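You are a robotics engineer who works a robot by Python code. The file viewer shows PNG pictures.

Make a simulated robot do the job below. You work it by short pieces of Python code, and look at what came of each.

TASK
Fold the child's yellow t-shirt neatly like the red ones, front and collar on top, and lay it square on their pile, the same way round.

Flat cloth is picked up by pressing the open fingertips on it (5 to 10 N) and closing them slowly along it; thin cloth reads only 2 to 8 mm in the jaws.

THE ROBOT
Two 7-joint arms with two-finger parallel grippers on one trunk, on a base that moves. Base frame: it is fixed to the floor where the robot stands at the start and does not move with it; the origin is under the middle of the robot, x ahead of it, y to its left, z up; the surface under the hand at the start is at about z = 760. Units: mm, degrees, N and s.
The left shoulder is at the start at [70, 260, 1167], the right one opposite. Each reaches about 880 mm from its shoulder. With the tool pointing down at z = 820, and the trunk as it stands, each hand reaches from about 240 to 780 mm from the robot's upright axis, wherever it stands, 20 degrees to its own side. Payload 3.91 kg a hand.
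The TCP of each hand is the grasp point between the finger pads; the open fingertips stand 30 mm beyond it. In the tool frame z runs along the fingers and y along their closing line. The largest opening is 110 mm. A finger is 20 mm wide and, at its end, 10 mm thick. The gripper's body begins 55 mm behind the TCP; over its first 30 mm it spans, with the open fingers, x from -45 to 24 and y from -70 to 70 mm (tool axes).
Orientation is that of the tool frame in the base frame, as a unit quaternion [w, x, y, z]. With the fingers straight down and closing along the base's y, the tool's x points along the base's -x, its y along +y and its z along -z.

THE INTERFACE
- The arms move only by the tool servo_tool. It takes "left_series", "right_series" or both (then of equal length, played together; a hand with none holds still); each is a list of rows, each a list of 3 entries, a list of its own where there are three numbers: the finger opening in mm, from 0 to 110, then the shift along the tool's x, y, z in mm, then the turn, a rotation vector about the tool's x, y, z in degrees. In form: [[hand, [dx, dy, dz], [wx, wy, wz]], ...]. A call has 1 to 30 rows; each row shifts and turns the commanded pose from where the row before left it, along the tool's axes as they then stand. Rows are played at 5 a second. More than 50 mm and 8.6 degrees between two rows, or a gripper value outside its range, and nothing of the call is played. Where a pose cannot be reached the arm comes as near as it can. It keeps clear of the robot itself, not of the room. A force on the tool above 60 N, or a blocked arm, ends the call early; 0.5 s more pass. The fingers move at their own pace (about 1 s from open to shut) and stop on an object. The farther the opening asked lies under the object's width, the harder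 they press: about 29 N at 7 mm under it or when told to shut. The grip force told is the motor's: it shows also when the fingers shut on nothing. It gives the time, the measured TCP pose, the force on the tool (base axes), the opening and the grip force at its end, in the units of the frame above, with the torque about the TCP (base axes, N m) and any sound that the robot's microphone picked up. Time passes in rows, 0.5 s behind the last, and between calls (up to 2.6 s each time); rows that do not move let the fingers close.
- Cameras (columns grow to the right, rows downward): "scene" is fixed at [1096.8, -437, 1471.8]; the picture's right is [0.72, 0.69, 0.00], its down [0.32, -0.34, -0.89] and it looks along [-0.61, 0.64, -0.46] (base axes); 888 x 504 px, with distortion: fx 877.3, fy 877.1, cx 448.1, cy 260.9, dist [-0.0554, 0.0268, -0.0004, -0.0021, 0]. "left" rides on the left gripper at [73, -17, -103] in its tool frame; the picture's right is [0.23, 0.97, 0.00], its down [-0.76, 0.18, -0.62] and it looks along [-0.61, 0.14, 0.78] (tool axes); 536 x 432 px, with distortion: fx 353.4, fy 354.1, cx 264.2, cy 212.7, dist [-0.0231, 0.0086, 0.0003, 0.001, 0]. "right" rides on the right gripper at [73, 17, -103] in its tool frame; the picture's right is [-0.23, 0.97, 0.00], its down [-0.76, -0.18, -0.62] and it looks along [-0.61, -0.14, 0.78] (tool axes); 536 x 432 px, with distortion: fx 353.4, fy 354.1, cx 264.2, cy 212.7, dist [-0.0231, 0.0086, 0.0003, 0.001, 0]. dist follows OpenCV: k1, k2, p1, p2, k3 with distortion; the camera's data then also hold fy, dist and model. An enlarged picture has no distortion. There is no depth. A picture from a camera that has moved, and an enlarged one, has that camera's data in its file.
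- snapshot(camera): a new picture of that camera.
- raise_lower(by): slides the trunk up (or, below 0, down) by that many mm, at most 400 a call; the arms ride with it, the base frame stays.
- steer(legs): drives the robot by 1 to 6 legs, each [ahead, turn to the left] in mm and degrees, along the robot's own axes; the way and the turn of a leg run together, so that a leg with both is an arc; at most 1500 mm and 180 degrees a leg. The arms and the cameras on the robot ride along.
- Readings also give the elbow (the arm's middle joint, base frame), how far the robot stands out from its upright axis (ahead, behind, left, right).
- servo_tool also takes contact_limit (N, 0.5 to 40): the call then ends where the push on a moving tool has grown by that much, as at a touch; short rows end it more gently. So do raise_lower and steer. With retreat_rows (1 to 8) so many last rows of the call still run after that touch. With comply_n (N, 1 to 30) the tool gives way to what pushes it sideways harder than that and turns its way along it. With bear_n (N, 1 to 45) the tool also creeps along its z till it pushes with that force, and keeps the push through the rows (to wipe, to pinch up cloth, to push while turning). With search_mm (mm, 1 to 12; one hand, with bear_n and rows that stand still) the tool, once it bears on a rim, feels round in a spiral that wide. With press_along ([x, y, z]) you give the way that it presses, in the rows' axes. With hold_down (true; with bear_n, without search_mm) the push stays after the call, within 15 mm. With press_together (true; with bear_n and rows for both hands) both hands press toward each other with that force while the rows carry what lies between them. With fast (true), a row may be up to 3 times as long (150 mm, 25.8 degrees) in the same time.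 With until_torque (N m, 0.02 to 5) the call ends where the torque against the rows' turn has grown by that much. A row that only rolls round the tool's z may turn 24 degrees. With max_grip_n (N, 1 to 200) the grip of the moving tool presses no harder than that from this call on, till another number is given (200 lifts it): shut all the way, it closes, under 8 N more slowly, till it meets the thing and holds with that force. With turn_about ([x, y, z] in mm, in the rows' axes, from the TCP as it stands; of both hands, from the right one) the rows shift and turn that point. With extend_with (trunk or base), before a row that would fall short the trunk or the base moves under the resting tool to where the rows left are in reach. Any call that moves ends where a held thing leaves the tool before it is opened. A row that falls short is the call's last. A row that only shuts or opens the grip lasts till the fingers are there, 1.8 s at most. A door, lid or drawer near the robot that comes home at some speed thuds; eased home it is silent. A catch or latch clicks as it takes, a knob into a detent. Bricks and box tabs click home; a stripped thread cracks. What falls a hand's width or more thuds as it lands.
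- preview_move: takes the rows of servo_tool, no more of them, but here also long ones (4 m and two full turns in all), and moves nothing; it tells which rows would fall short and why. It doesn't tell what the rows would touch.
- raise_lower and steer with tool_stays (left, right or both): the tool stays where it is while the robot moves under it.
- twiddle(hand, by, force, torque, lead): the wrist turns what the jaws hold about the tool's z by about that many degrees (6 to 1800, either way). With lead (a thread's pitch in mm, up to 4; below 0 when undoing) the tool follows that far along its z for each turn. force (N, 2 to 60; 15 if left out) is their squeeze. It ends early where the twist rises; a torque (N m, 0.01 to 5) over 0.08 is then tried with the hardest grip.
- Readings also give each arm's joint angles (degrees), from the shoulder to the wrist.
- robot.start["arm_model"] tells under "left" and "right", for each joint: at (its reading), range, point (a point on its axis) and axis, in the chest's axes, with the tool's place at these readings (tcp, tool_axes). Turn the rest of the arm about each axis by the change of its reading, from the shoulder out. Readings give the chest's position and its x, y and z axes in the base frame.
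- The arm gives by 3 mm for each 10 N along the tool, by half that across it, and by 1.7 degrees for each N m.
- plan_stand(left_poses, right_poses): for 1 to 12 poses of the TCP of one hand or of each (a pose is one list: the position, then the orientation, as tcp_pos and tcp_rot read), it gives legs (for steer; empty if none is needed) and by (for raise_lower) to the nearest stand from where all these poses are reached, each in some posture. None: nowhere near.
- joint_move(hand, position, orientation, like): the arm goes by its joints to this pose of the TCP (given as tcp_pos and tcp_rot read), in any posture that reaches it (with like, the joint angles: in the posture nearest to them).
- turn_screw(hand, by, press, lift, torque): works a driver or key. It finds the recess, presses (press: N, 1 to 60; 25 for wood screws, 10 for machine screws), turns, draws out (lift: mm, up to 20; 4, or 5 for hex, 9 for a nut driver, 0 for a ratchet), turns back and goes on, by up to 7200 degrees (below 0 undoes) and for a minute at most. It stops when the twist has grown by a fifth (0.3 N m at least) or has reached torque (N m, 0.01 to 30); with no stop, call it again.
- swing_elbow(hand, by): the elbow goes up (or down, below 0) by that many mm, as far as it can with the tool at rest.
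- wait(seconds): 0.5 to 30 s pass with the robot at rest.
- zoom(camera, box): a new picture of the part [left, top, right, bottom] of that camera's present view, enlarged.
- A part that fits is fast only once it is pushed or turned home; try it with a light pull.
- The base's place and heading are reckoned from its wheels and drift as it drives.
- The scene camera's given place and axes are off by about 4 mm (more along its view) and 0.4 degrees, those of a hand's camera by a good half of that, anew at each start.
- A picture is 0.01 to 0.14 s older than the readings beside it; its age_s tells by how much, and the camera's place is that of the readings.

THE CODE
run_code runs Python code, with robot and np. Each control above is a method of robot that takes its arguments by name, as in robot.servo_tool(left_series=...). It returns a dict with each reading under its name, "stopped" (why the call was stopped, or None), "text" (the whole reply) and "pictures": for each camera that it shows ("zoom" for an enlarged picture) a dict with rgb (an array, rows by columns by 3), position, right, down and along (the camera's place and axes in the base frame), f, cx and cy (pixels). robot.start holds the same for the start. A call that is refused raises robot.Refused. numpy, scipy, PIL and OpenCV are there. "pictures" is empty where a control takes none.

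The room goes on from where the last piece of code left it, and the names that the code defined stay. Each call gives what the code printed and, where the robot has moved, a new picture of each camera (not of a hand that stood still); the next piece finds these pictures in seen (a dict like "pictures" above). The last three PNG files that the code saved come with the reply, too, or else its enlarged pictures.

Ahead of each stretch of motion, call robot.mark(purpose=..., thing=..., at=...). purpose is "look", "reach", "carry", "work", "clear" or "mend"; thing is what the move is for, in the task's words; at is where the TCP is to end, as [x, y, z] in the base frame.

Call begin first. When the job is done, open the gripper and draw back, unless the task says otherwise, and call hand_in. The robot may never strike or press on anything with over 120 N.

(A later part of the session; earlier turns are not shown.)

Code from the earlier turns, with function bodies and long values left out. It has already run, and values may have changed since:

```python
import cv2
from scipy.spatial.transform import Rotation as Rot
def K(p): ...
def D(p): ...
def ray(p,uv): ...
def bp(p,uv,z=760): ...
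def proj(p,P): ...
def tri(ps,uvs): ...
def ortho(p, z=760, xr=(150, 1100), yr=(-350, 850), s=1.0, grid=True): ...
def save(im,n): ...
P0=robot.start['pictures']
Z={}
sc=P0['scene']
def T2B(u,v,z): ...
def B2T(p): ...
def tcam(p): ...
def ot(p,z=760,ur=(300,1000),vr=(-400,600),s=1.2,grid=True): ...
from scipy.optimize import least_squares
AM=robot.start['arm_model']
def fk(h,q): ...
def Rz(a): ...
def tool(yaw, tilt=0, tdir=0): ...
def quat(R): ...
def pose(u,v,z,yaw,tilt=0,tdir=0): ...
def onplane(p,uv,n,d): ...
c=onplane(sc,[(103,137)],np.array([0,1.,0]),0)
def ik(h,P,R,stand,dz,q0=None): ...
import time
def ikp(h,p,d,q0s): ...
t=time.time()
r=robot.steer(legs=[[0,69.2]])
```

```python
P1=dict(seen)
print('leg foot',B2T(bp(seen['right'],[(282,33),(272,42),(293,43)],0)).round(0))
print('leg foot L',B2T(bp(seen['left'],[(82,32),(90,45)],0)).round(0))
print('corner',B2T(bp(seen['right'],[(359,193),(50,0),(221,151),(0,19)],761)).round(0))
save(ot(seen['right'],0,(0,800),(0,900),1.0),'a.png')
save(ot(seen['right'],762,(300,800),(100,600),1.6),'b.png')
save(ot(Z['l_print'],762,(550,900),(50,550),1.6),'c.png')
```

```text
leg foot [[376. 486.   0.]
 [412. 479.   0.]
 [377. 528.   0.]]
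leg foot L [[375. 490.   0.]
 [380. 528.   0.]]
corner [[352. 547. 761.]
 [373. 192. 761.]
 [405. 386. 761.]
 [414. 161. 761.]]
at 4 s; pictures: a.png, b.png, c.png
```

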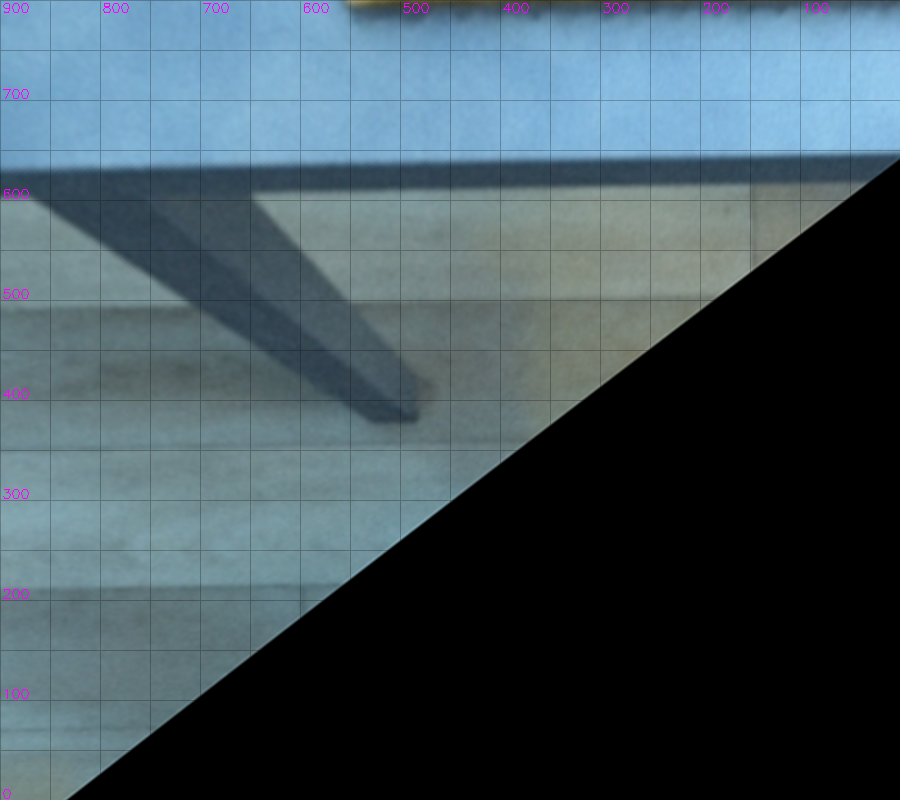

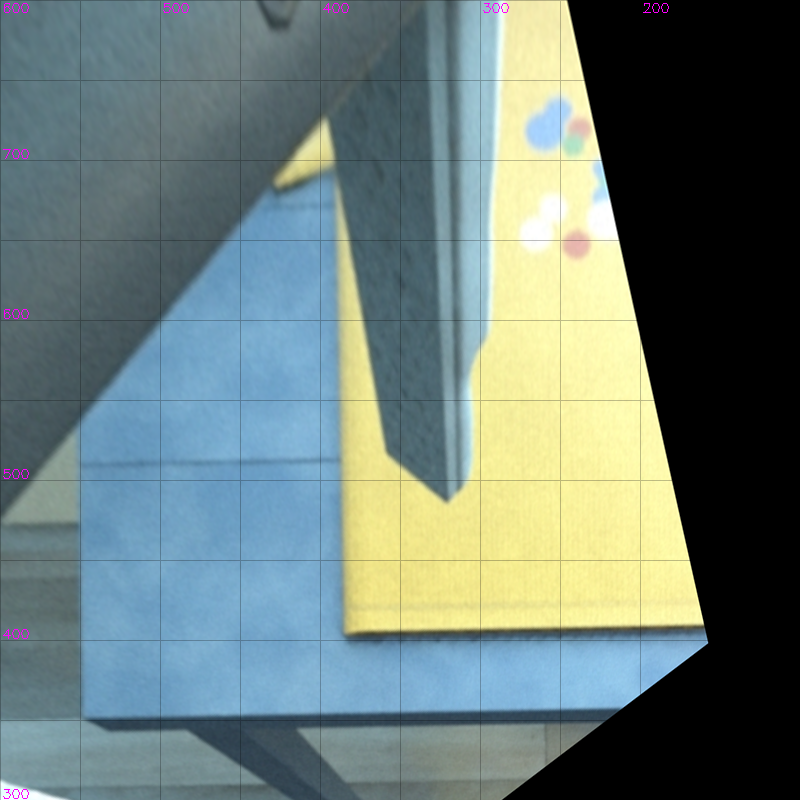

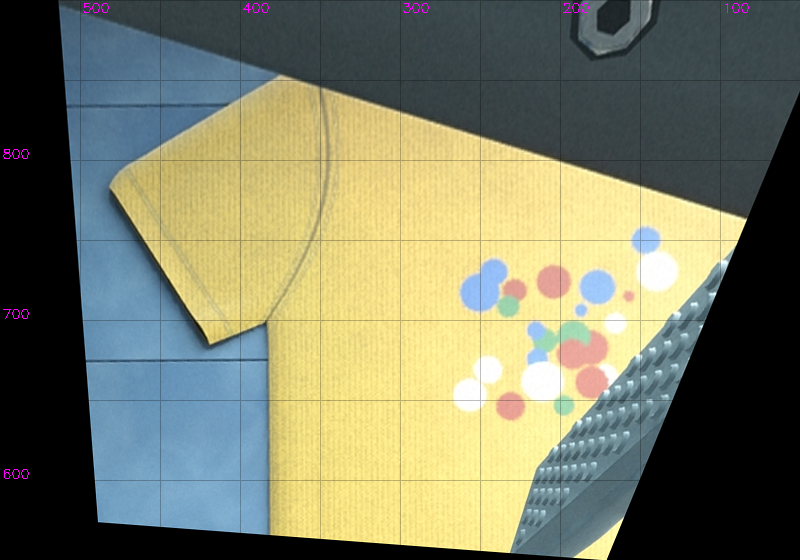

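```python
r=robot.steer(legs=[[238,0],[0,-51.5]]);print(r['text'])
print(B2T([*r['robot x, y, heading'][:2],0]))
```

```text
clock: 7.8
left_tcp_pos: [257.4, 803.9, 1059.0]
left_tcp_rot: [0.0, -0.147, 0.989, 0.0]
left_ft_force: [-0.3, -0.1, 0.0]
left_moment: [0.01, -0.04, 0.0]
left_grip_width: 110.0
left_grasp_force: 0.0
left_joint angles: [-1.0, 128.1, -4.8, 123.2, -62.5, 28.1, 128.9]
left_elbow: [24.0, 775.0, 1398.0]
right_tcp_pos: [522.0, 344.5, 1001.9]
right_tcp_rot: [-0.001, -0.146, 0.989, -0.001]
right_ft_force: [-0.2, 0.1, 0.1]
right_moment: [-0.01, -0.01, 0.0]
right_grip_width: 110.0
right_grasp_force: 0.1
right_joint angles: [133.9, -9.0, -132.2, 104.6, -32.6, 31.4, -156.8]
right_elbow: [474.0, 140.0, 1408.9]
trunk travel left (down, up): [-677.0, 263.0]
robot x, y, heading: [84.4, 212.1, 16.9]
stands out: [510.0, 280.0, 640.0, 320.0]
chest position: [85.9, 209.4, 1167.0]
chest axes: [[0.957, 0.2901, 0.0001], [-0.2901, 0.957, -0.0007], [-0.0004, 0.0006, 1.0]]
[144.27341072 176.90379578   0.        ]
at 8 s; pictures: scene, right, left
```

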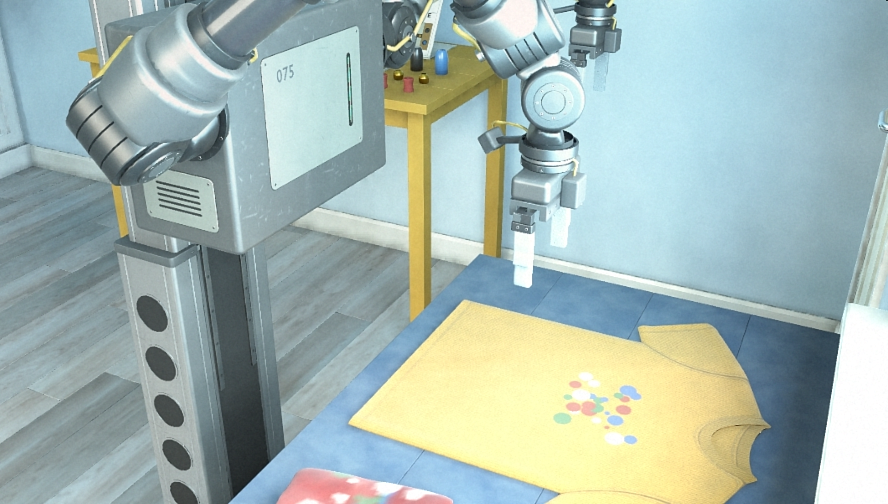

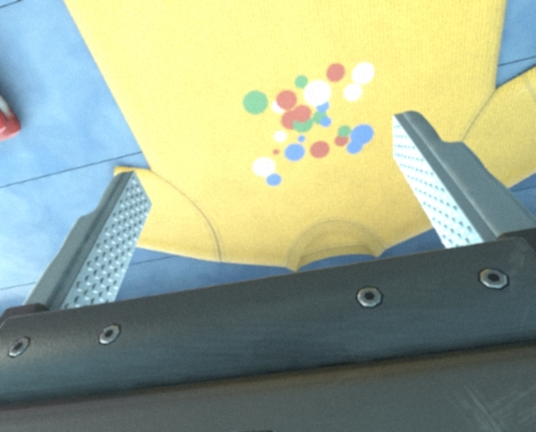

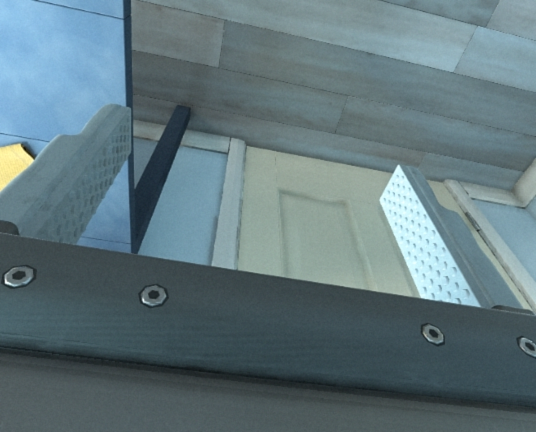

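```python
P2=dict(seen); last=r
z=robot.zoom(camera='right',box=[90,40,536,300])['pictures']['zoom']
save(ot(z,763,(550,1000),(-150,550),1.6),'a.png')
print('wall foot',B2T(bp(seen['left'],[(200,150),(300,160),(380,175)],0)).round(0))
print('table edge',B2T(bp(seen['left'],[(124,5),(131,250)],760)).round(0))
# scene camera against the told pose of the right hand
def tcpR(r,h):
    w,x,y,z=r[h+'_tcp_rot'];return np.array(r[h+'_tcp_pos'],float),Rot.from_quat([x,y,z,w]).as_matrix()
zs=robot.zoom(camera='scene',box=[470,170,630,300])['pictures']['zoom']
im=zs['rgb'].copy();p,R=tcpR(r,'right')
for sx in(-10,10):
    for sy in(-65,-55,55,65):
        u_,v_=proj(zs,p+R@np.array([sx,sy,30]))[0];cv2.circle(im,(int(u_),int(v_)),2,(255,0,0),-1)
save(im,'b.png')
```

```text
wall foot [[1081.  580.    0.]
 [1042.  952.    0.]
 [1037. 1274.    0.]]
table edge [[499. 549. 760.]
 [847. 553. 760.]]
at 8 s; pictures: a.png, b.png
```

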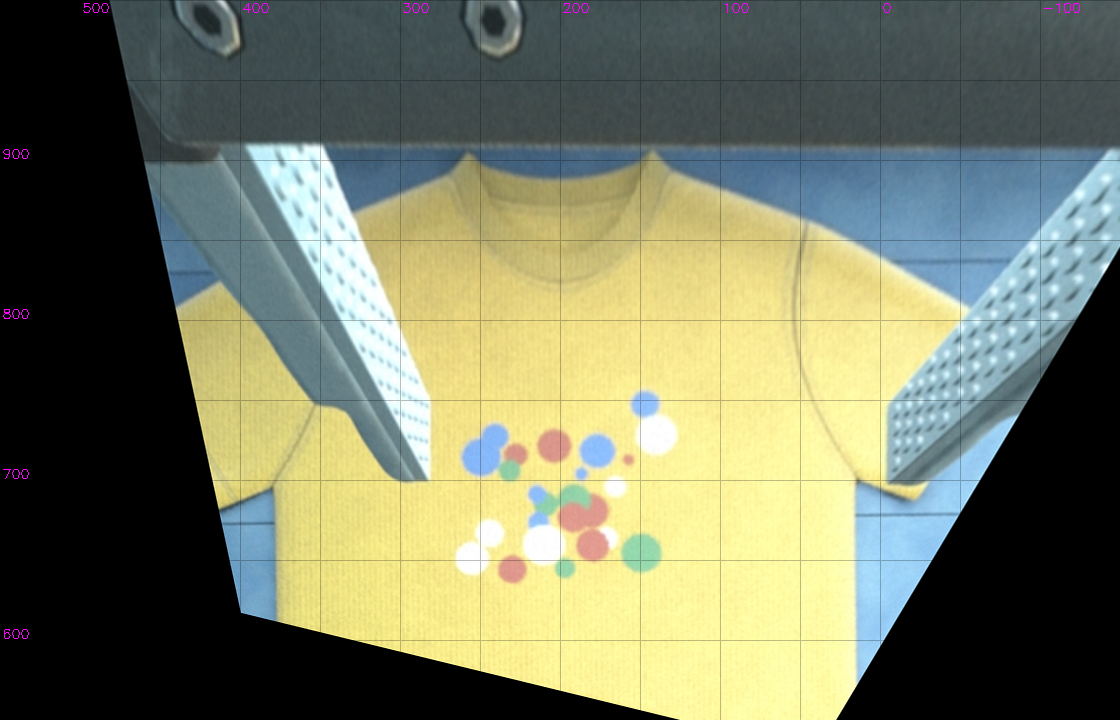

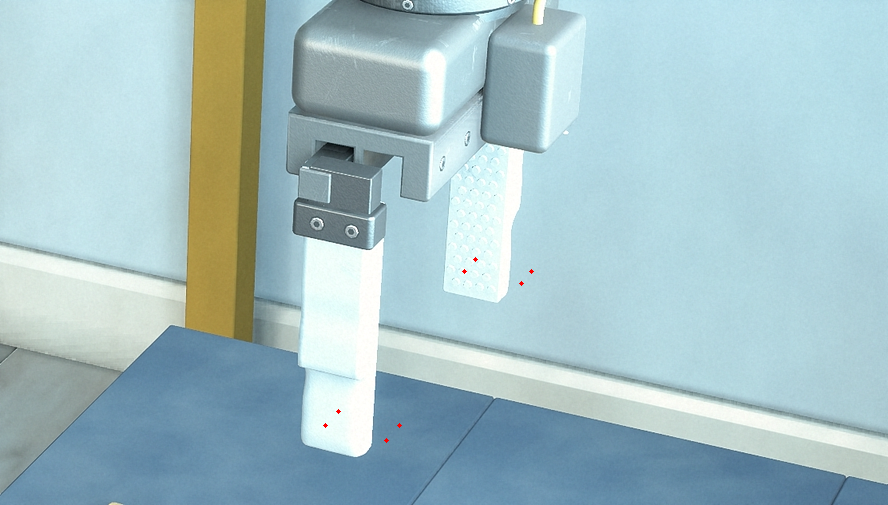

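```python
from scipy.interpolate import PchipInterpolator
def cur(h,r=None):
    return tcpR(r or last,h)
def rows_from(h,poses,start=None):
    p,R=start or cur(h);out=[]
    for (P,Rn,g) in poses:
        d=R.T@(P-p);w=np.degrees(Rot.from_matrix(R.T@Rn).as_rotvec())
        out.append([float(round(g,1)),[float(a) for a in d],[float(a) for a in w]]);p,R=P,Rn
    return out
def ease(n,k=0.6):
    t=np.arange(1,n+1)/n;return (1-k)*t+k*(3*t*t-2*t**3)
def path(keys,n,ts=None,k=0.6):
    # keys: rows of [u,v,z,yaw,lean_u,lean_v,grip]; first = where the hand is
    keys=np.array(keys,float)
    if ts is None:
        d=np.linalg.norm(np.diff(keys[:,:3],axis=0),axis=1)+1e-3;ts=np.r_[0,np.cumsum(d)]/d.sum()
    f=PchipInterpolator(ts,keys,axis=0)
    return [key2pose(a) for a in f(ease(n,k))]
def key2pose(a):
    return (T2B(*a[:3]),tool(a[3],np.hypot(a[4],a[5]),np.degrees(np.arctan2(a[5],a[4]))),float(np.clip(a[6],0,110)))
def here(h,yaw_near,g=None,r=None):
    r=r or last;p,R=cur(h,r);d=B2T(R[:,2]);t=np.degrees(np.arccos(np.clip(-d[2],-1,1)));az=np.arctan2(d[1],d[0])
    Rt=tool(0,t,np.degrees(az));y=-np.degrees(Rot.from_matrix(Rt.T@R).as_rotvec()[2])
    y+=360*round((yaw_near-y)/360)
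    return [*B2T(p),y,t*np.cos(az),t*np.sin(az),r[h+'_grip_width'] if g is None else g]
def chk(rows): return len(rows),round(max(np.linalg.norm(a[1]) for a in rows),1),round(max(np.linalg.norm(a[2]) for a in rows),1)
def show(r=None):
    r=r or last
    print('t',r['clock'],'stopped',r['stopped'],'chest z',r['chest position'][2])
    for h in('left','right'):
        if h+'_tcp_pos' in r: print(h,np.round(here(h,-150,r=r),1).tolist(),'F',np.round(B2T(r[h+'_ft_force']),1).tolist(),'grip',r[h+'_grasp_force'],'q',r[h+'_joint angles'])
    ex=[l for l in r['text'].split('\n') if not l.startswith(('left_','right_','clock','chest','trunk','stands','robot x'))]
    print(ex)
def go(L=None,Rr=None,prev=False,**kw):
    global last
    a={}
    if L is not None:a['left_series']=rows_from('left',L)
    if Rr is not None:a['right_series']=rows_from('right',Rr)
    print([chk(v) for v in a.values()])
    if prev:
        r=robot.preview_move(**a);print(r['text']);return r
    last=robot.servo_tool(**a,**kw);show();return last
def mark(p,t,k): robot.mark(purpose=p,thing=t,at=[float(a) for a in T2B(*k[:3])])
# scene camera correction from the print, collar, armpits and fingertips
W=[(655,257),(667,244),(644,230),(721,204),(718,177),(748,147),(728,140),(654,149),(904,257),(905,142),(696,379),(700,15)]
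S=[(641.5,246),(657.5,234.5),(635,221),(711,194.5),(708,167.5),(737,138),(718,131),(644,141.5),(894,242),(894,129),(688,365),(690,6)]
Pw=np.array([T2B(u,v,763) for u,v in W]);uv=proj(P0['scene'],[T2B(u,v,762) for u,v in S])
p,R=cur('right')
tips=np.array([p+R@np.array([-10,55,30]),p+R@np.array([10,55,30])]);tuv=np.array([(499,302),(445,291)],float)
def fix(c,x):
    q=dict(c);Rm=Rot.from_rotvec(x[:3]).as_matrix()
    for k in('right','down','along'):q[k]=Rm@c[k]
    q['position']=c['position']+x[3:];return q
f=lambda x:np.r_[(proj(fix(P0['scene'],x),Pw)-uv).ravel(),(proj(fix(zs,x),tips)-tuv).ravel()/3,x[3:]/6,x[:3]/0.012]
sol=least_squares(f,np.zeros(6),x_scale=[.01]*3+[5]*3);XS=sol.x;print(np.degrees(XS[:3]),XS[3:],np.round(sol.fun,1))
print(here('left',0),here('right',0))
kl=[here('left',0),[760,400,900,-75,0,0,55],[834,343,812,-90,0,0,46]]
kr=[here('right',0),[785,72,895,-75,0,0,55],[834,53,812,-90,0,0,46]]
La=path(kl,18,[0,.75,1],.4);Ra=path(kr,18,[0,.75,1],.4)
go(La,Ra,prev=True);
```

```text
[ 0.53929616 -0.79164284  0.03217784] [ 2.29158749 -3.69831651  8.54014806] [ 3.2  0.6  0.1  0.5 -0.1  0.3  0.1  0.7  0.2  0.5  0.6  0.9  0.1  0.5
  0.3  0.6 -1.4  0.1 -0.7  0.1 -0.6 -0.2  0.7 -0.8 -0.6 -1.2 -1.3 -1.8
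  0.4 -0.6  1.4  0.8 -1.2  0. ]
[np.float64(487.2241353440788), np.float64(689.2913839140997), np.float64(1059.0), np.float64(-0.591476556918966), np.float64(0.0), np.float64(0.0), 110.0] [np.float64(601.4333962197966), np.float64(171.5870621915336), np.float64(1001.9), np.float64(-0.7048548505629818), np.float64(-0.13131377527769925), np.float64(-0.09504684242481978), 110.0]
[(18, np.float64(37.3), np.float64(6.6)), (18, np.float64(21.5), np.float64(6.6))]
left hand would fall short: row 11, 12, 13, 14, 15, 16, 17, 18 (row 11: joint 1, 2 at its end (1 is at the shoulder); short by 37.0 mm and 5.0 degrees; another posture of the arm reaches the last pose; with extend_with the robot looks for a place from which the rows are in reach)
at 8 s; pictures: scene
```

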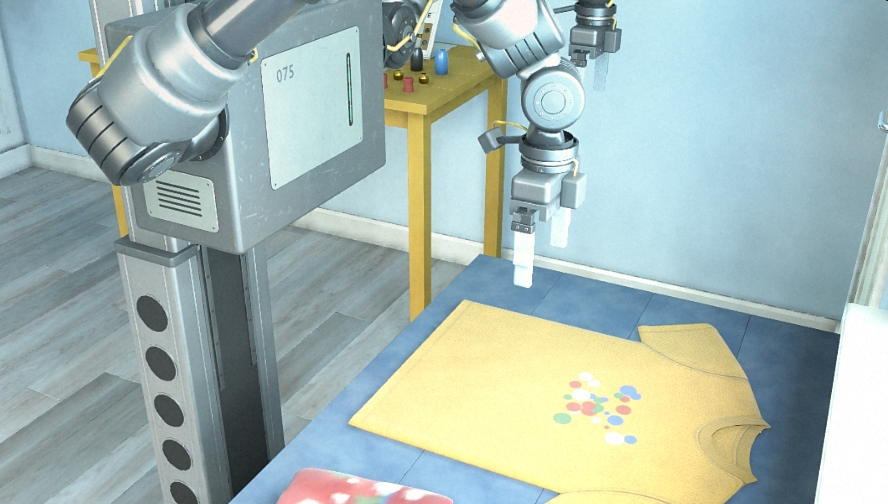

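```python
def stand(r=None):
    r=r or last;c=B2T(r['chest position']);a=r['chest axes'][0]
    return (c[0],c[1],np.degrees(np.arctan2(a[1],a[0]))-17.5),c[2]-1167
def fkT(h,q,r=None):
    (u,v,hd),dz=stand(r);p,R,pts=fk(h,q);Rb=Rz(hd);o=np.array([u,v,1167+dz]);return Rb@p+o,Rb@R,pts@Rb.T+o
st,dz=stand();print(st,dz)
q0=np.array(last['left_joint angles'])
for tgt in[(720,420,930,-75),(700,450,960,-70)]:
  for seed in ([95,30,-100,70,-60,30,30],[90,50,-80,70,-60,30,30]):
    e,q1=ik('left',T2B(*tgt[:3]),tool(tgt[3]),st,dz,seed);print(tgt,e,q1)
    for t in np.linspace(0,1,6):
        p,R,pts=fkT('left',q0+(q1-q0)*t);print('  ',p.round(0),R[:,2].round(2),pts[3].round(0))
```

```text
(np.float64(144.8920804854675), np.float64(173.87770130926165), np.float64(-0.6361179055458663)) 0.0
(720, 420, 930, -75) 0.0 [ 101.   30. -104.   88.  -82.   10.   74.]
   [ 487.  689. 1060.] [-0.  0. -1.] [ 256.  732. 1398.]
   [481. 716. 983.] [ 0.11 -0.25 -0.96] [ 212.  796. 1278.]
   [522. 661. 898.] [ 0.1  -0.46 -0.88] [ 257.  810. 1159.]
   [589. 559. 857.] [-0.02 -0.52 -0.85] [ 367.  775. 1099.]
   [654. 467. 869.] [-0.11 -0.37 -0.92] [ 486.  698. 1126.]
   [720. 423. 932.] [-0. -0. -1.] [ 557.  593. 1225.]
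(720, 420, 930, -75) 0.0 [ 101.   30. -105.   88.  -81.   10.   74.]
   [ 487.  689. 1060.] [-0.  0. -1.] [ 256.  732. 1398.]
   [481. 716. 983.] [ 0.11 -0.25 -0.96] [ 212.  796. 1278.]
   [522. 661. 897.] [ 0.1  -0.46 -0.88] [ 257.  810. 1159.]
   [588. 559. 855.] [-0.02 -0.53 -0.85] [ 367.  775. 1099.]
   [653. 467. 865.] [-0.11 -0.37 -0.92] [ 486.  698. 1126.]
   [720. 424. 927.] [-0.  0. -1.] [ 557.  593. 1225.]
(700, 450, 960, -70) 0.0 [ 111.   34. -115.   96.  -75.   16.   81.]
   [ 487.  689. 1060.] [-0.  0. -1.] [ 256.  732. 1398.]
   [475. 708. 986.] [ 0.11 -0.27 -0.96] [ 207.  795. 1281.]
   [515. 646. 908.] [ 0.1  -0.49 -0.86] [ 250.  811. 1167.]
   [578. 545. 877.] [-0.02 -0.56 -0.83] [ 360.  781. 1117.]
   [637. 468. 894.] [-0.11 -0.39 -0.91] [ 474.  713. 1159.]
   [700. 453. 960.] [ 0.   -0.01 -1.  ] [ 532.  618. 1273.]
(700, 450, 960, -70) 0.0 [ 107.   35. -107.   95.  -81.   13.   80.]
   [ 487.  689. 1060.] [-0.  0. -1.] [ 256.  732. 1398.]
   [476. 712. 989.] [ 0.11 -0.25 -0.96] [ 208.  794. 1284.]
   [515. 657. 913.] [ 0.1  -0.46 -0.88] [ 249.  811. 1170.]
   [579. 562. 881.] [-0.01 -0.53 -0.85] [ 355.  783. 1116.]
   [641. 480. 898.] [-0.09 -0.37 -0.92] [ 469.  717. 1149.]
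   [702. 450. 963.] [ 0.01 -0.01 -1.  ] [ 535.  622. 1254.]
at 8 s; pictures: none, as the robot has not moved
```

```python
mark("reach","yellow t-shirt",[834,343,812])
ps=pose(720,430,955,-70)
last=robot.joint_move(hand='left',position=ps[:3],orientation=ps[3:],like=[108,32,-112,90,-75,18,78]);show()
kl=[here('left',-70),[815,358,880,-87,0,0,55],[834,343,812,-90,0,0,46]]
kr=[here('right',0),[790,70,890,-75,0,0,55],[834,53,812,-90,0,0,46]]
La=path(kl,15,[0,.7,1],.4);Ra=path(kr,15,[0,.7,1],.4)
r=go(La,Ra,prev=True)
if 'short' not in r['text']: go(La,Ra)
```

```text
t 12.8 stopped None chest z 1166.6
left [720.4, 429.8, 954.6, -70.0, -0.1, -0.1, 110.0] F [-0.2, 0.1, -0.3] grip 0.1 q [108.8, 29.4, -113.9, 90.0, -75.6, 16.4, 79.8]
right [601.9, 171.1, 1001.7, -0.6, -0.1, -0.1, 110.0] F [0.0, 0.1, 0.0] grip 0.0 q [134.0, -9.0, -132.2, 104.6, -32.6, 31.5, -156.8]
[]
[(15, np.float64(16.1), np.float64(2.0)), (15, np.float64(26.9), np.float64(8.6))]
every row is in reach
[(15, np.float64(16.1), np.float64(2.0)), (15, np.float64(26.9), np.float64(8.6))]
t 16.7 stopped None chest z 1168.1
left [833.8, 343.5, 812.2, -90.3, -0.1, 0.1, 45.0] F [0.1, 0.3, 0.0] grip 0.1 q [88.9, -2.4, -135.2, 32.4, -60.8, 36.0, 45.3]
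right [832.7, 53.8, 811.7, -90.1, 0.0, 0.3, 45.0] F [0.1, 0.1, 0.0] grip 0.1 q [87.0, -12.0, -146.5, 24.8, -54.5, 46.9, -126.2]
["left joints allow a turn about the tool's z of: [230.0, -140.0]", "right joints allow a turn about the tool's z of: [0.0, 0.0]"]
at 17 s; pictures: scene, right, left
```

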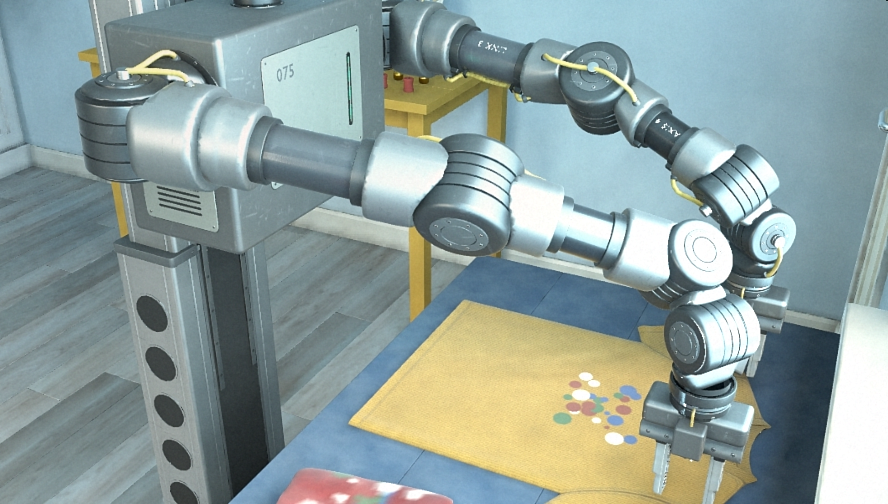

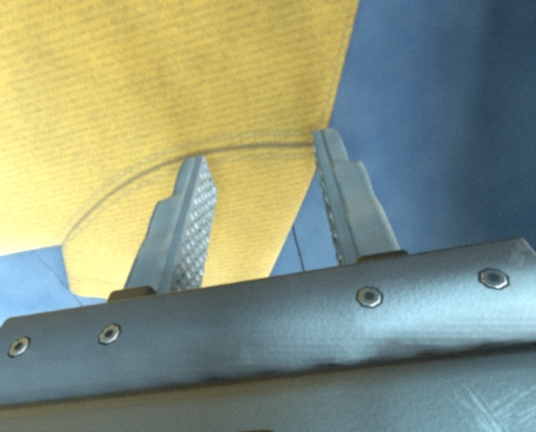

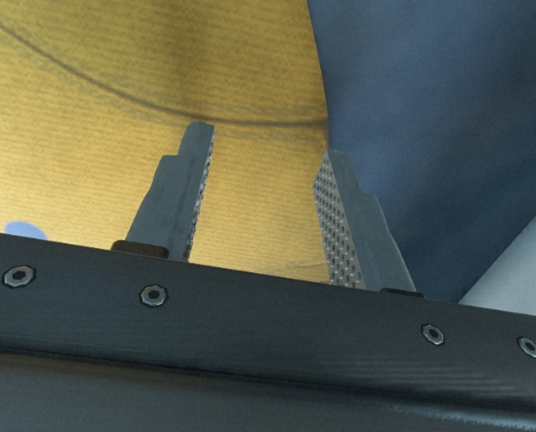

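```python
def foot(h,pic,z=763,g=None,off=(0,0),im=None,col=(255,0,0)):
    p,R=cur(h);g=g or last[h+'_grip_width'];im=pic['rgb'].copy() if im is None else im
    c=p+R[:,2]*30;c=c+T2B(off[0],off[1],0);c[2]=z
    for s in(-1,1):
        q=[c+R@np.array([x,s*y,0]) for x,y in((-10,g/2),(10,g/2),(10,g/2+10),(-10,g/2+10))]
        cv2.polylines(im,[proj(pic,q).round().astype(np.int32)],True,col,1)
    return im
save(np.hstack([foot('left',seen['left']),foot('right',seen['right'])]),'a.png')
save(np.hstack([ot(seen['left'],764,(740,920),(250,430),3),ot(seen['right'],764,(740,920),(-60,120),3)]),'b.png')
```

```text
at 17 s; pictures: a.png, b.png
```

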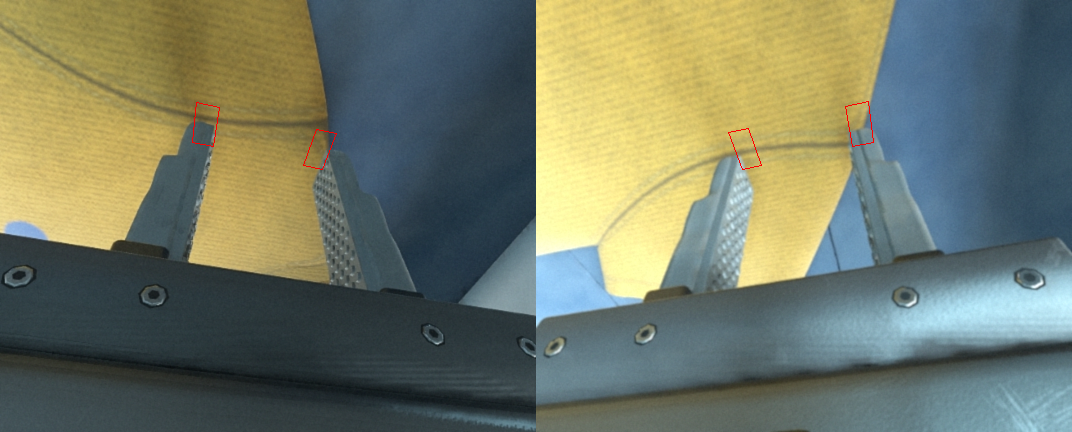

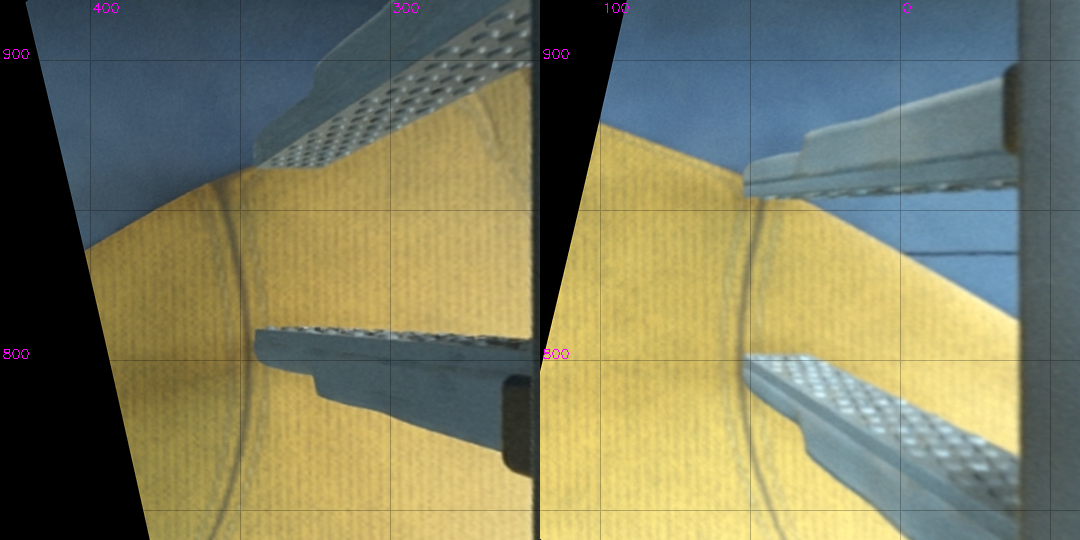

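```python
mark("reach","yellow t-shirt",[831,346,791])
def line(h,yaw,to,n,k=0.3,g=None):
    a=here(h,yaw,g);return path([a,to],n,[0,1],k)
r=go(line('left',-90,[831,346,786,-90,0,0,45],3),line('right',-90,[830,54,786,-90,0,0,45],3),prev=True)
L=line('left',-90,[831,346,800,-90,0,0,45],2);Rr=line('right',-90,[830,54,800,-90,0,0,45],2)
go(L+[L[-1]]*5,Rr+[Rr[-1]]*5,bear_n=7);
```

```text
[(3, np.float64(10.0), np.float64(0.1)), (3, np.float64(9.8), np.float64(0.1))]
right hand would fall short: row 2 (row 2: joint 3 at its end (1 is at the shoulder); short by 10.0 mm and 0.0 degrees; another posture of the arm reaches the last pose; with extend_with the robot looks for a place from which the rows are in reach)
[(7, np.float64(6.4), np.float64(0.1)), (7, np.float64(6.0), np.float64(0.2))]
t 17.5 stopped None chest z 1168.1
left [831.6, 345.9, 794.5, -89.6, -0.1, 0.1, 45.0] F [-0.3, 0.3, 0.1] grip 0.0 q [87.0, -2.4, -135.3, 31.3, -59.7, 35.3, 45.7]
right [828.9, 53.6, 795.8, -90.1, 0.0, 0.3, 45.0] F [-0.3, 0.2, -0.1] grip 0.1 q [85.7, -11.7, -145.7, 25.1, -53.9, 45.1, -125.9]
['right hand out of reach, approached as far as the arm can: row 2 (row 2: joint 3 at its end (1 is at the shoulder); short by 1.0 mm and 0.0 degrees)', "left joints allow a turn about the tool's z of: [230.0, -140.0]", "right joints allow a turn about the tool's z of: [0.0, 0.0]"]
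at 18 s; pictures: scene, right, left
```

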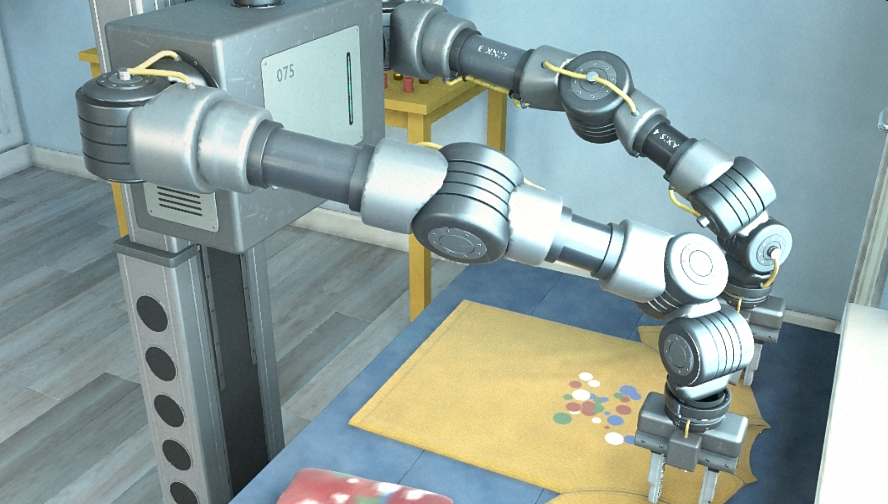

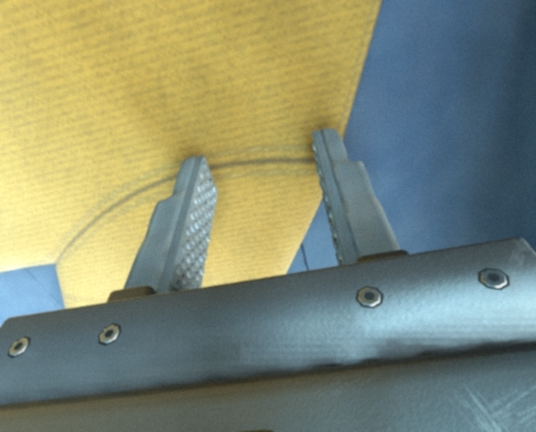

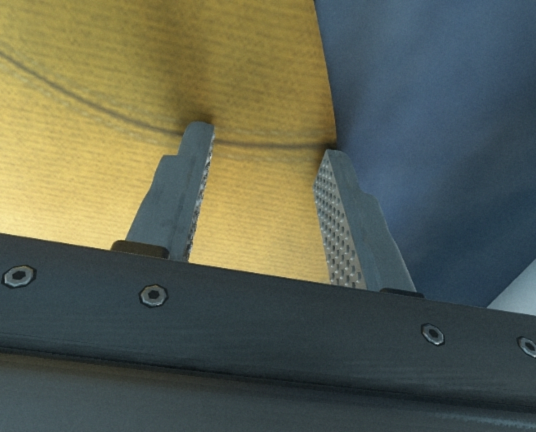

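```python
def nulls(h,P,R,st,dz,j3s,q0):
    u,v,hd=st;Rb=Rz(17.5+hd);o=T2B(u,v,1167+dz);p=Rb.T@(P-o);Rt=Rb.T@R
    for j3 in j3s:
        def f(x):
            q=np.r_[x[:2],j3,x[2:]];a,b,_=fk(h,q);return np.r_[a-p,Rot.from_matrix(b@Rt.T).as_rotvec()*300]
        s=least_squares(f,np.r_[q0[:2],q0[3:]]);q=np.r_[s.x[:2],j3,s.x[2:]]
        print(j3,np.sqrt(2*s.cost).round(1),q.round(0),'elbow z',(fk(h,q)[2][3][2]+1167+dz).round(0))
st,dz=stand();print(st,dz,last['right_elbow'])
nulls('right',T2B(829,54,786),tool(-90),st,dz,[-146,-135,-125,-115,-105],np.array(last['right_joint angles']))
print(fkT('right',last['right_joint angles'])[0])
```

```text
(np.float64(145.60007284138877), np.float64(173.1302076143337), np.float64(-0.5817815828591648)) 1.099999999999909 [550.0, 176.0, 1115.0]
-146 2.1 [  84.  -12. -146.   22.  -54.   45. -127.] elbow z 1103.0
-135 8.9 [  83.  -11. -135.   21.  -62.   36. -136.] elbow z 1103.0
-125 13.6 [  82.  -10. -125.   19.  -68.   28. -143.] elbow z 1102.0
-115 17.2 [  81.  -10. -115.   17.  -72.   19. -149.] elbow z 1100.0
-105 19.9 [  80.   -9. -105.   15.  -75.   10. -154.] elbow z 1099.0
[829.1567436   53.26120906 796.61215366]
at 18 s; pictures: none, as the robot has not moved
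```

```python
q=np.array(last['right_joint angles'])
for d_u,d_z in((0,-30),(0,-60),(15,0),(25,0)):
    print('ahead',d_u,'trunk',d_z)
    nulls('right',T2B(829,54,786),tool(-90),(st[0]+d_u,st[1],st[2]),dz+d_z,[-146,-135,-125,-115],q)
print('other branch');nulls('right',T2B(829,54,786),tool(-90),st,dz,[-90,-60,-30,0,30],np.array([70,-5,-60,20,-60,-30,-170.]))
```

```text
ahead 0 trunk -30
-146 0.0 [  90.  -10. -146.   33.  -51.   44. -121.] elbow z 1114.0
-135 4.8 [  86.  -11. -135.   22.  -65.   38. -136.] elbow z 1093.0
-125 9.7 [  85.  -10. -125.   20.  -71.   30. -143.] elbow z 1091.0
-115 13.4 [  84.  -10. -115.   18.  -75.   21. -149.] elbow z 1089.0
ahead 0 trunk -60
-146 0.0 [  95.   -9. -146.   40.  -50.   44. -118.] elbow z 1117.0
-135 1.9 [  89.  -11. -135.   24.  -67.   40. -137.] elbow z 1083.0
-125 6.8 [  88.  -10. -125.   21.  -73.   31. -144.] elbow z 1080.0
-115 10.6 [  87.  -10. -115.   19.  -78.   22. -149.] elbow z 1078.0
ahead 15 trunk 0
-146 0.0 [  90.   -8. -146.   41.  -46.   39. -115.] elbow z 1144.0
-135 0.0 [  86.   -9. -135.   31.  -60.   34. -130.] elbow z 1120.0
-125 2.8 [  82.  -11. -125.   20.  -69.   28. -143.] elbow z 1102.0
-115 6.4 [  81.  -10. -115.   17.  -73.   19. -149.] elbow z 1100.0
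ahead 25 trunk 0
-146 0.0 [  92.   -6. -146.   48.  -43.   36. -111.] elbow z 1158.0
-135 0.0 [  89.   -6. -135.   42.  -56.   31. -123.] elbow z 1139.0
-125 0.0 [  86.   -6. -125.   34.  -65.   25. -133.] elbow z 1122.0
-115 0.0 [  80.  -12. -115.   11.  -75.   20. -152.] elbow z 1093.0
other branch
-90 22.1 [  79.   -9.  -90.   11.  -77.   -4. -162.] elbow z 1099.0
-60 20.7 [  78.   -9.  -60.    2.  -74.  -31. -178.] elbow z 1105.0
-30 6.4 [  77.   -9.  -30.   -5.  -56.  -57. -203.] elbow z 1111.0
0 7.7 [  56.   -9.    0.   39.  -41.  -96. -223.] elbow z 982.0
30 57.2 [  57.  -14.   30.   39.  -92. -120. -186.] elbow z 987.0
at 18 s; pictures: none, as the robot has not moved
```

```python
last=robot.steer(legs=[[27,0]],tool_stays='both');show();print(stand())
r=go(line('left',-90,[831,346,785,-90,0,0,45],3),line('right',-90,[830,54,785,-90,0,0,45],3),prev=True)
if 'short' not in r['text']:
    L=line('left',-90,[831,346,794,-90,0,0,45],1);Rr=line('right',-90,[830,54,794,-90,0,0,45],1)
    go(L*5,Rr*5,bear_n=7)
```

```text
t 19.1 stopped None chest z 1167.2
left [829.7, 345.0, 795.0, -89.7, 0.0, 0.2, 45.0] F [-0.1, 0.0, -0.1] grip 0.0 q [89.6, 5.3, -125.1, 48.9, -61.9, 21.8, 50.2]
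right [828.6, 53.5, 796.4, -90.1, -0.0, -0.3, 45.0] F [0.3, 0.1, -0.1] grip 0.0 q [87.9, -5.1, -127.0, 38.4, -63.7, 26.4, -130.1]
[]
((np.float64(170.65436141577695), np.float64(172.78003047161837), np.float64(-0.6306348969611726)), np.float64(0.20000000000004547))
[(3, np.float64(3.8), np.float64(0.1)), (3, np.float64(4.3), np.float64(0.1))]
every row is in reach
[(5, np.float64(1.9), np.float64(0.4)), (5, np.float64(2.8), np.float64(0.3))]
t 20.4 stopped None chest z 1167.2
left [830.6, 345.2, 792.3, -90.1, -0.1, -0.1, 45.2] F [-0.7, -1.1, 7.3] grip 0.2 q [89.1, 4.8, -125.6, 47.4, -61.6, 22.8, 49.2]
right [829.4, 54.0, 791.8, -90.3, -0.1, -0.3, 44.8] F [0.7, -0.2, 7.2] grip 0.1 q [87.0, -6.2, -128.5, 35.9, -63.1, 28.0, -130.6]
["left joints allow a turn about the tool's z of: [240.0, -150.0]", "right joints allow a turn about the tool's z of: [320.0, -60.0]"]
at 20 s; pictures: scene, right
```

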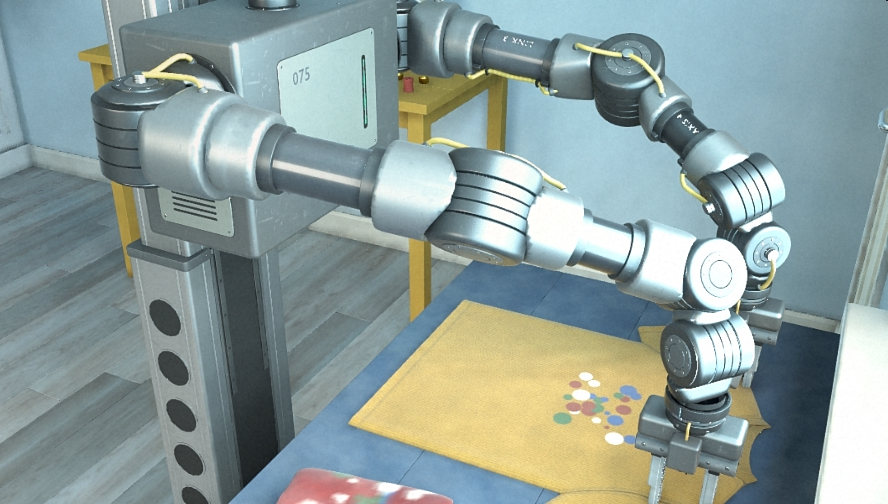

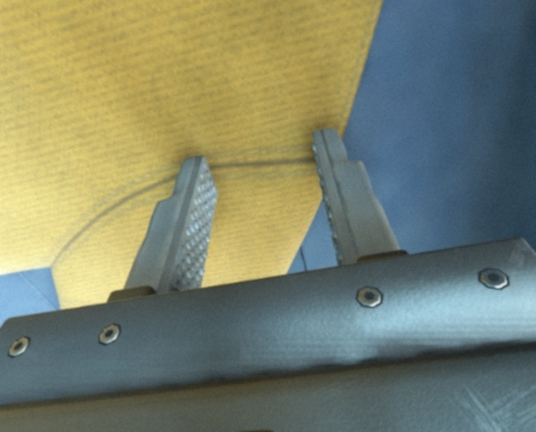

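```python
mark("work","yellow t-shirt",[831,346,792])
def pinch(hands,g0,bear=7,step=6,**kw):
    global last
    gs=list(np.arange(g0-step,3,-step))+[0,0,0]
    rows=[[float(g),[0,0,0],[0,0,0]] for g in gs]
    last=robot.servo_tool(**{h+'_series':rows for h in hands},bear_n=bear,**kw);show()
pinch(['left','right'],45)
```

```text
t 23.8 stopped None chest z 1167.1
left [830.9, 345.2, 792.5, -89.7, -0.0, -0.2, 3.8] F [-0.3, 0.6, 6.9] grip 29.1 q [89.1, 4.8, -125.4, 47.3, -61.7, 22.6, 49.4]
right [829.6, 54.3, 792.2, -90.3, 0.0, 0.0, 4.0] F [-0.4, 1.3, 6.9] grip 19.1 q [87.1, -5.8, -128.0, 36.3, -63.1, 27.6, -130.5]
["left joints allow a turn about the tool's z of: [240.0, -150.0]", "right joints allow a turn about the tool's z of: [320.0, -60.0]"]
at 24 s; pictures: scene, right, left
```

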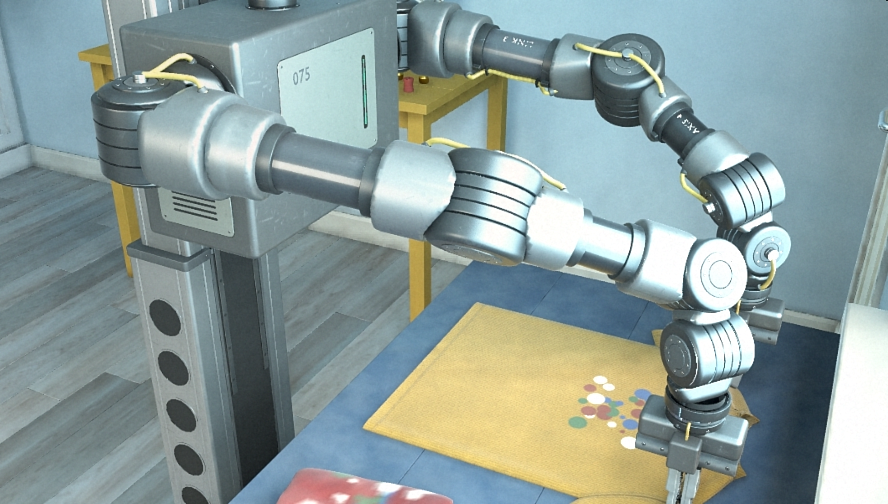

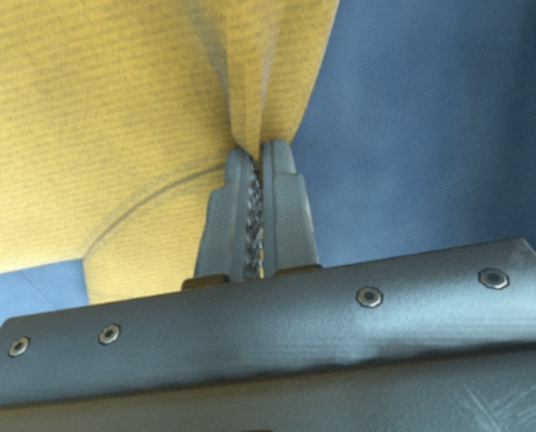

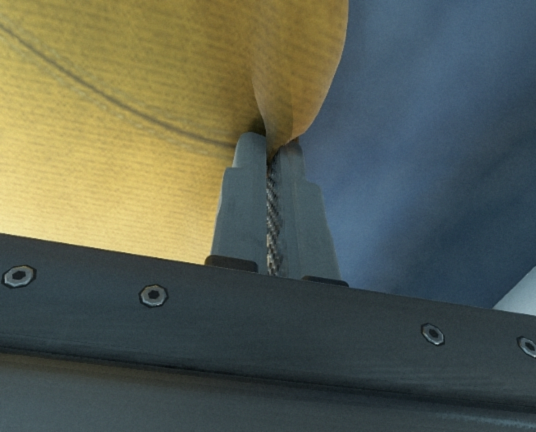

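```python
mark("work","yellow t-shirt",[872,372,1222])
kl=[here('left',-90,0),[828,349,880,-90,6,0,0],[840,362,1060,-90,27,0,0],[872,373,1222,-90,45,0,0]]
kr=[here('right',-90,0),[828,58,880,-90,6,0,0],[840,71,1060,-90,27,0,0],[872,82,1222,-90,45,0,0]]
La=path(kl,20,k=.8);Ra=path(kr,20,k=.8)
r=go(La,Ra,prev=True)
if 'short' not in r['text']: go(La,Ra)
```

```text
[(20, np.float64(30.3), np.float64(3.8)), (20, np.float64(30.4), np.float64(3.8))]
every row is in reach
[(20, np.float64(30.3), np.float64(3.8)), (20, np.float64(30.4), np.float64(3.8))]
t 28.9 stopped None chest z 1166.4
left [872.3, 373.8, 1217.3, -90.5, 44.8, -0.3, 3.4] F [-0.8, -0.7, -1.0] grip 29.2 q [128.6, 23.2, -109.5, 82.9, -67.7, -3.2, 60.1]
right [872.6, 82.1, 1218.1, -89.5, 45.0, 0.2, 4.0] F [-0.1, 1.2, 0.0] grip 18.5 q [126.9, 7.0, -107.4, 72.7, -69.5, -2.2, -114.3]
["left joints allow a turn about the tool's z of: [250.0, -120.0]", "right joints allow a turn about the tool's z of: [290.0, -80.0]"]
at 29 s; pictures: scene, right, left
```

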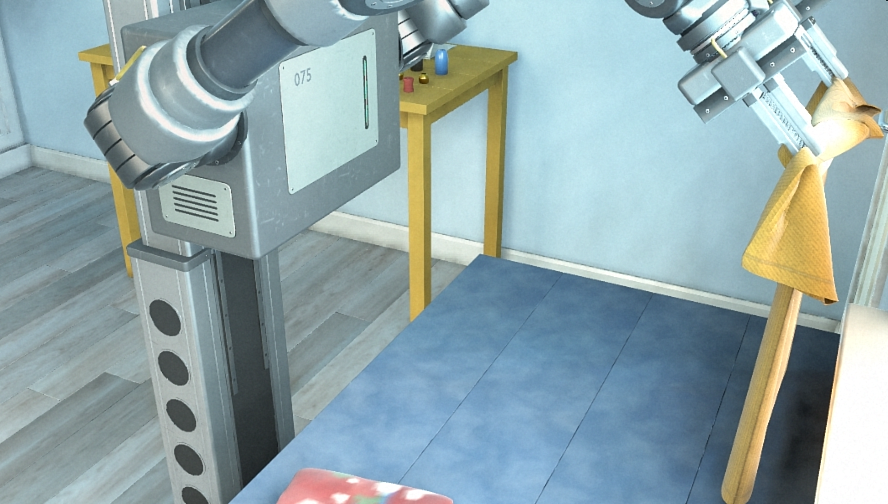

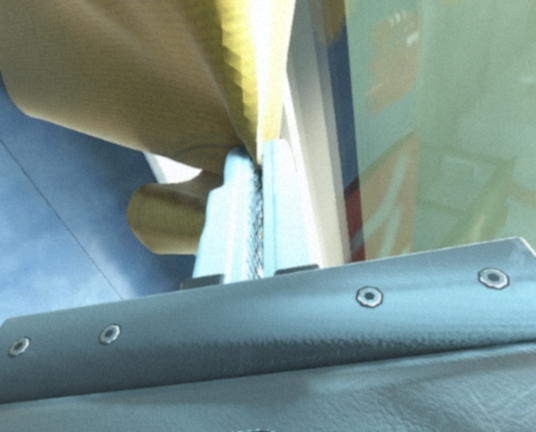

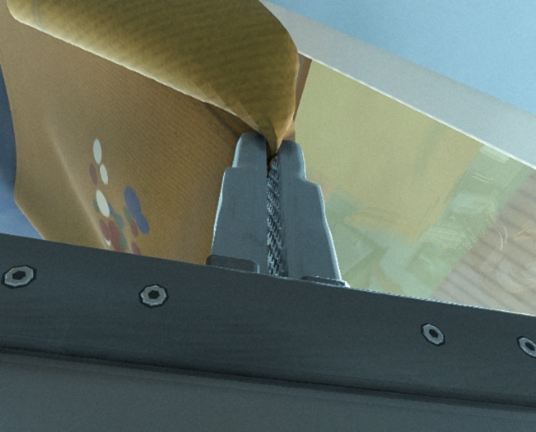

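```python
z1=robot.zoom(camera='scene',box=[660,40,888,320])['pictures']['zoom']
z2=robot.zoom(camera='scene',box=[660,330,888,504])['pictures']['zoom']
def SC(p): return fix(p,XS)
c=SC(seen['scene'])
for z in(762,800,900,1000): print(z,proj(c,[T2B(893,410,z),T2B(893,46,z)]).round(0).tolist())
for tilt in(20,30,40):
    tu=30*np.sin(np.radians(tilt));tz=30*np.cos(np.radians(tilt))
    kl=[here('left',-90,0),[700,373,1010,-90,45,0,0],[462-tu,373,790+tz,-90,tilt,0,0]]
    kr=[here('right',-90,0),[700,82,1010,-90,45,0,0],[462-tu,82,790+tz,-90,tilt,0,0]]
    r=go(path(kl,24,k=.6),path(kr,24,k=.6),prev=True)
```

```text
762 [[776.0, 366.0], [730.0, 529.0]]
800 [[781.0, 344.0], [736.0, 504.0]]
900 [[795.0, 283.0], [753.0, 433.0]]
1000 [[810.0, 218.0], [771.0, 353.0]]
[(24, np.float64(31.1), np.float64(2.7)), (24, np.float64(31.2), np.float64(2.7))]
left hand would fall short: row 14, 15, 16, 17, 18, 19, 20, 21, 22, 24 (row 14: joint 3, 4 at its end (1 is at the shoulder); short by 6.0 mm and 0.0 degrees; the last pose is in reach with the trunk moved by 100.0 mm; with extend_with the robot looks for a place from which the rows are in reach)
right hand would fall short: row 20, 22 (row 20: joint 2, 4 at its end (1 is at the shoulder); short by 12.0 mm and 1.0 degrees; the last pose is in reach with the trunk moved by 50.0 mm; with extend_with the robot looks for a place from which the rows are in reach)
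[(24, np.float64(31.4), np.float64(1.6)), (24, np.float64(31.5), np.float64(1.6))]
left hand would fall short: row 14, 15, 16, 17, 18, 19, 20, 21, 22, 23, 24 (row 14: joint 3, 4 at its end (1 is at the shoulder); short by 12.0 mm and 0.0 degrees; the last pose is in reach with the trunk moved by 100.0 mm; with extend_with the robot looks for a place from which the rows are in reach)
right hand would fall short: row 17, 18, 19, 20, 21, 22, 23, 24 (row 17: the arm would meet the robot's body; short by 10.0 mm and 1.0 degrees; the last pose is in reach with the trunk moved by 50.0 mm; with extend_with the robot looks for a place from which the rows are in reach)
[(24, np.float64(31.7), np.float64(0.5)), (24, np.float64(31.7), np.float64(0.5))]
left hand would fall short: row 14, 15, 16, 17, 18, 19, 20, 21, 22, 23, 24 (row 14: joint 3, 4 at its end (1 is at the shoulder); short by 19.0 mm and 0.0 degrees; the last pose is in reach with the trunk moved by 100.0 mm; with extend_with the robot looks for a place from which the rows are in reach)
right hand would fall short: row 16, 17, 18, 19, 20, 21, 22, 23, 24 (row 16: the arm would meet the robot's body; short by 9.0 mm and 0.0 degrees; the last pose is in reach with the trunk moved by 50.0 mm; with extend_with the robot looks for a place from which the rows are in reach)
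at 30 s; pictures: scene, 035_zoom.png, 036_zoom.png
```

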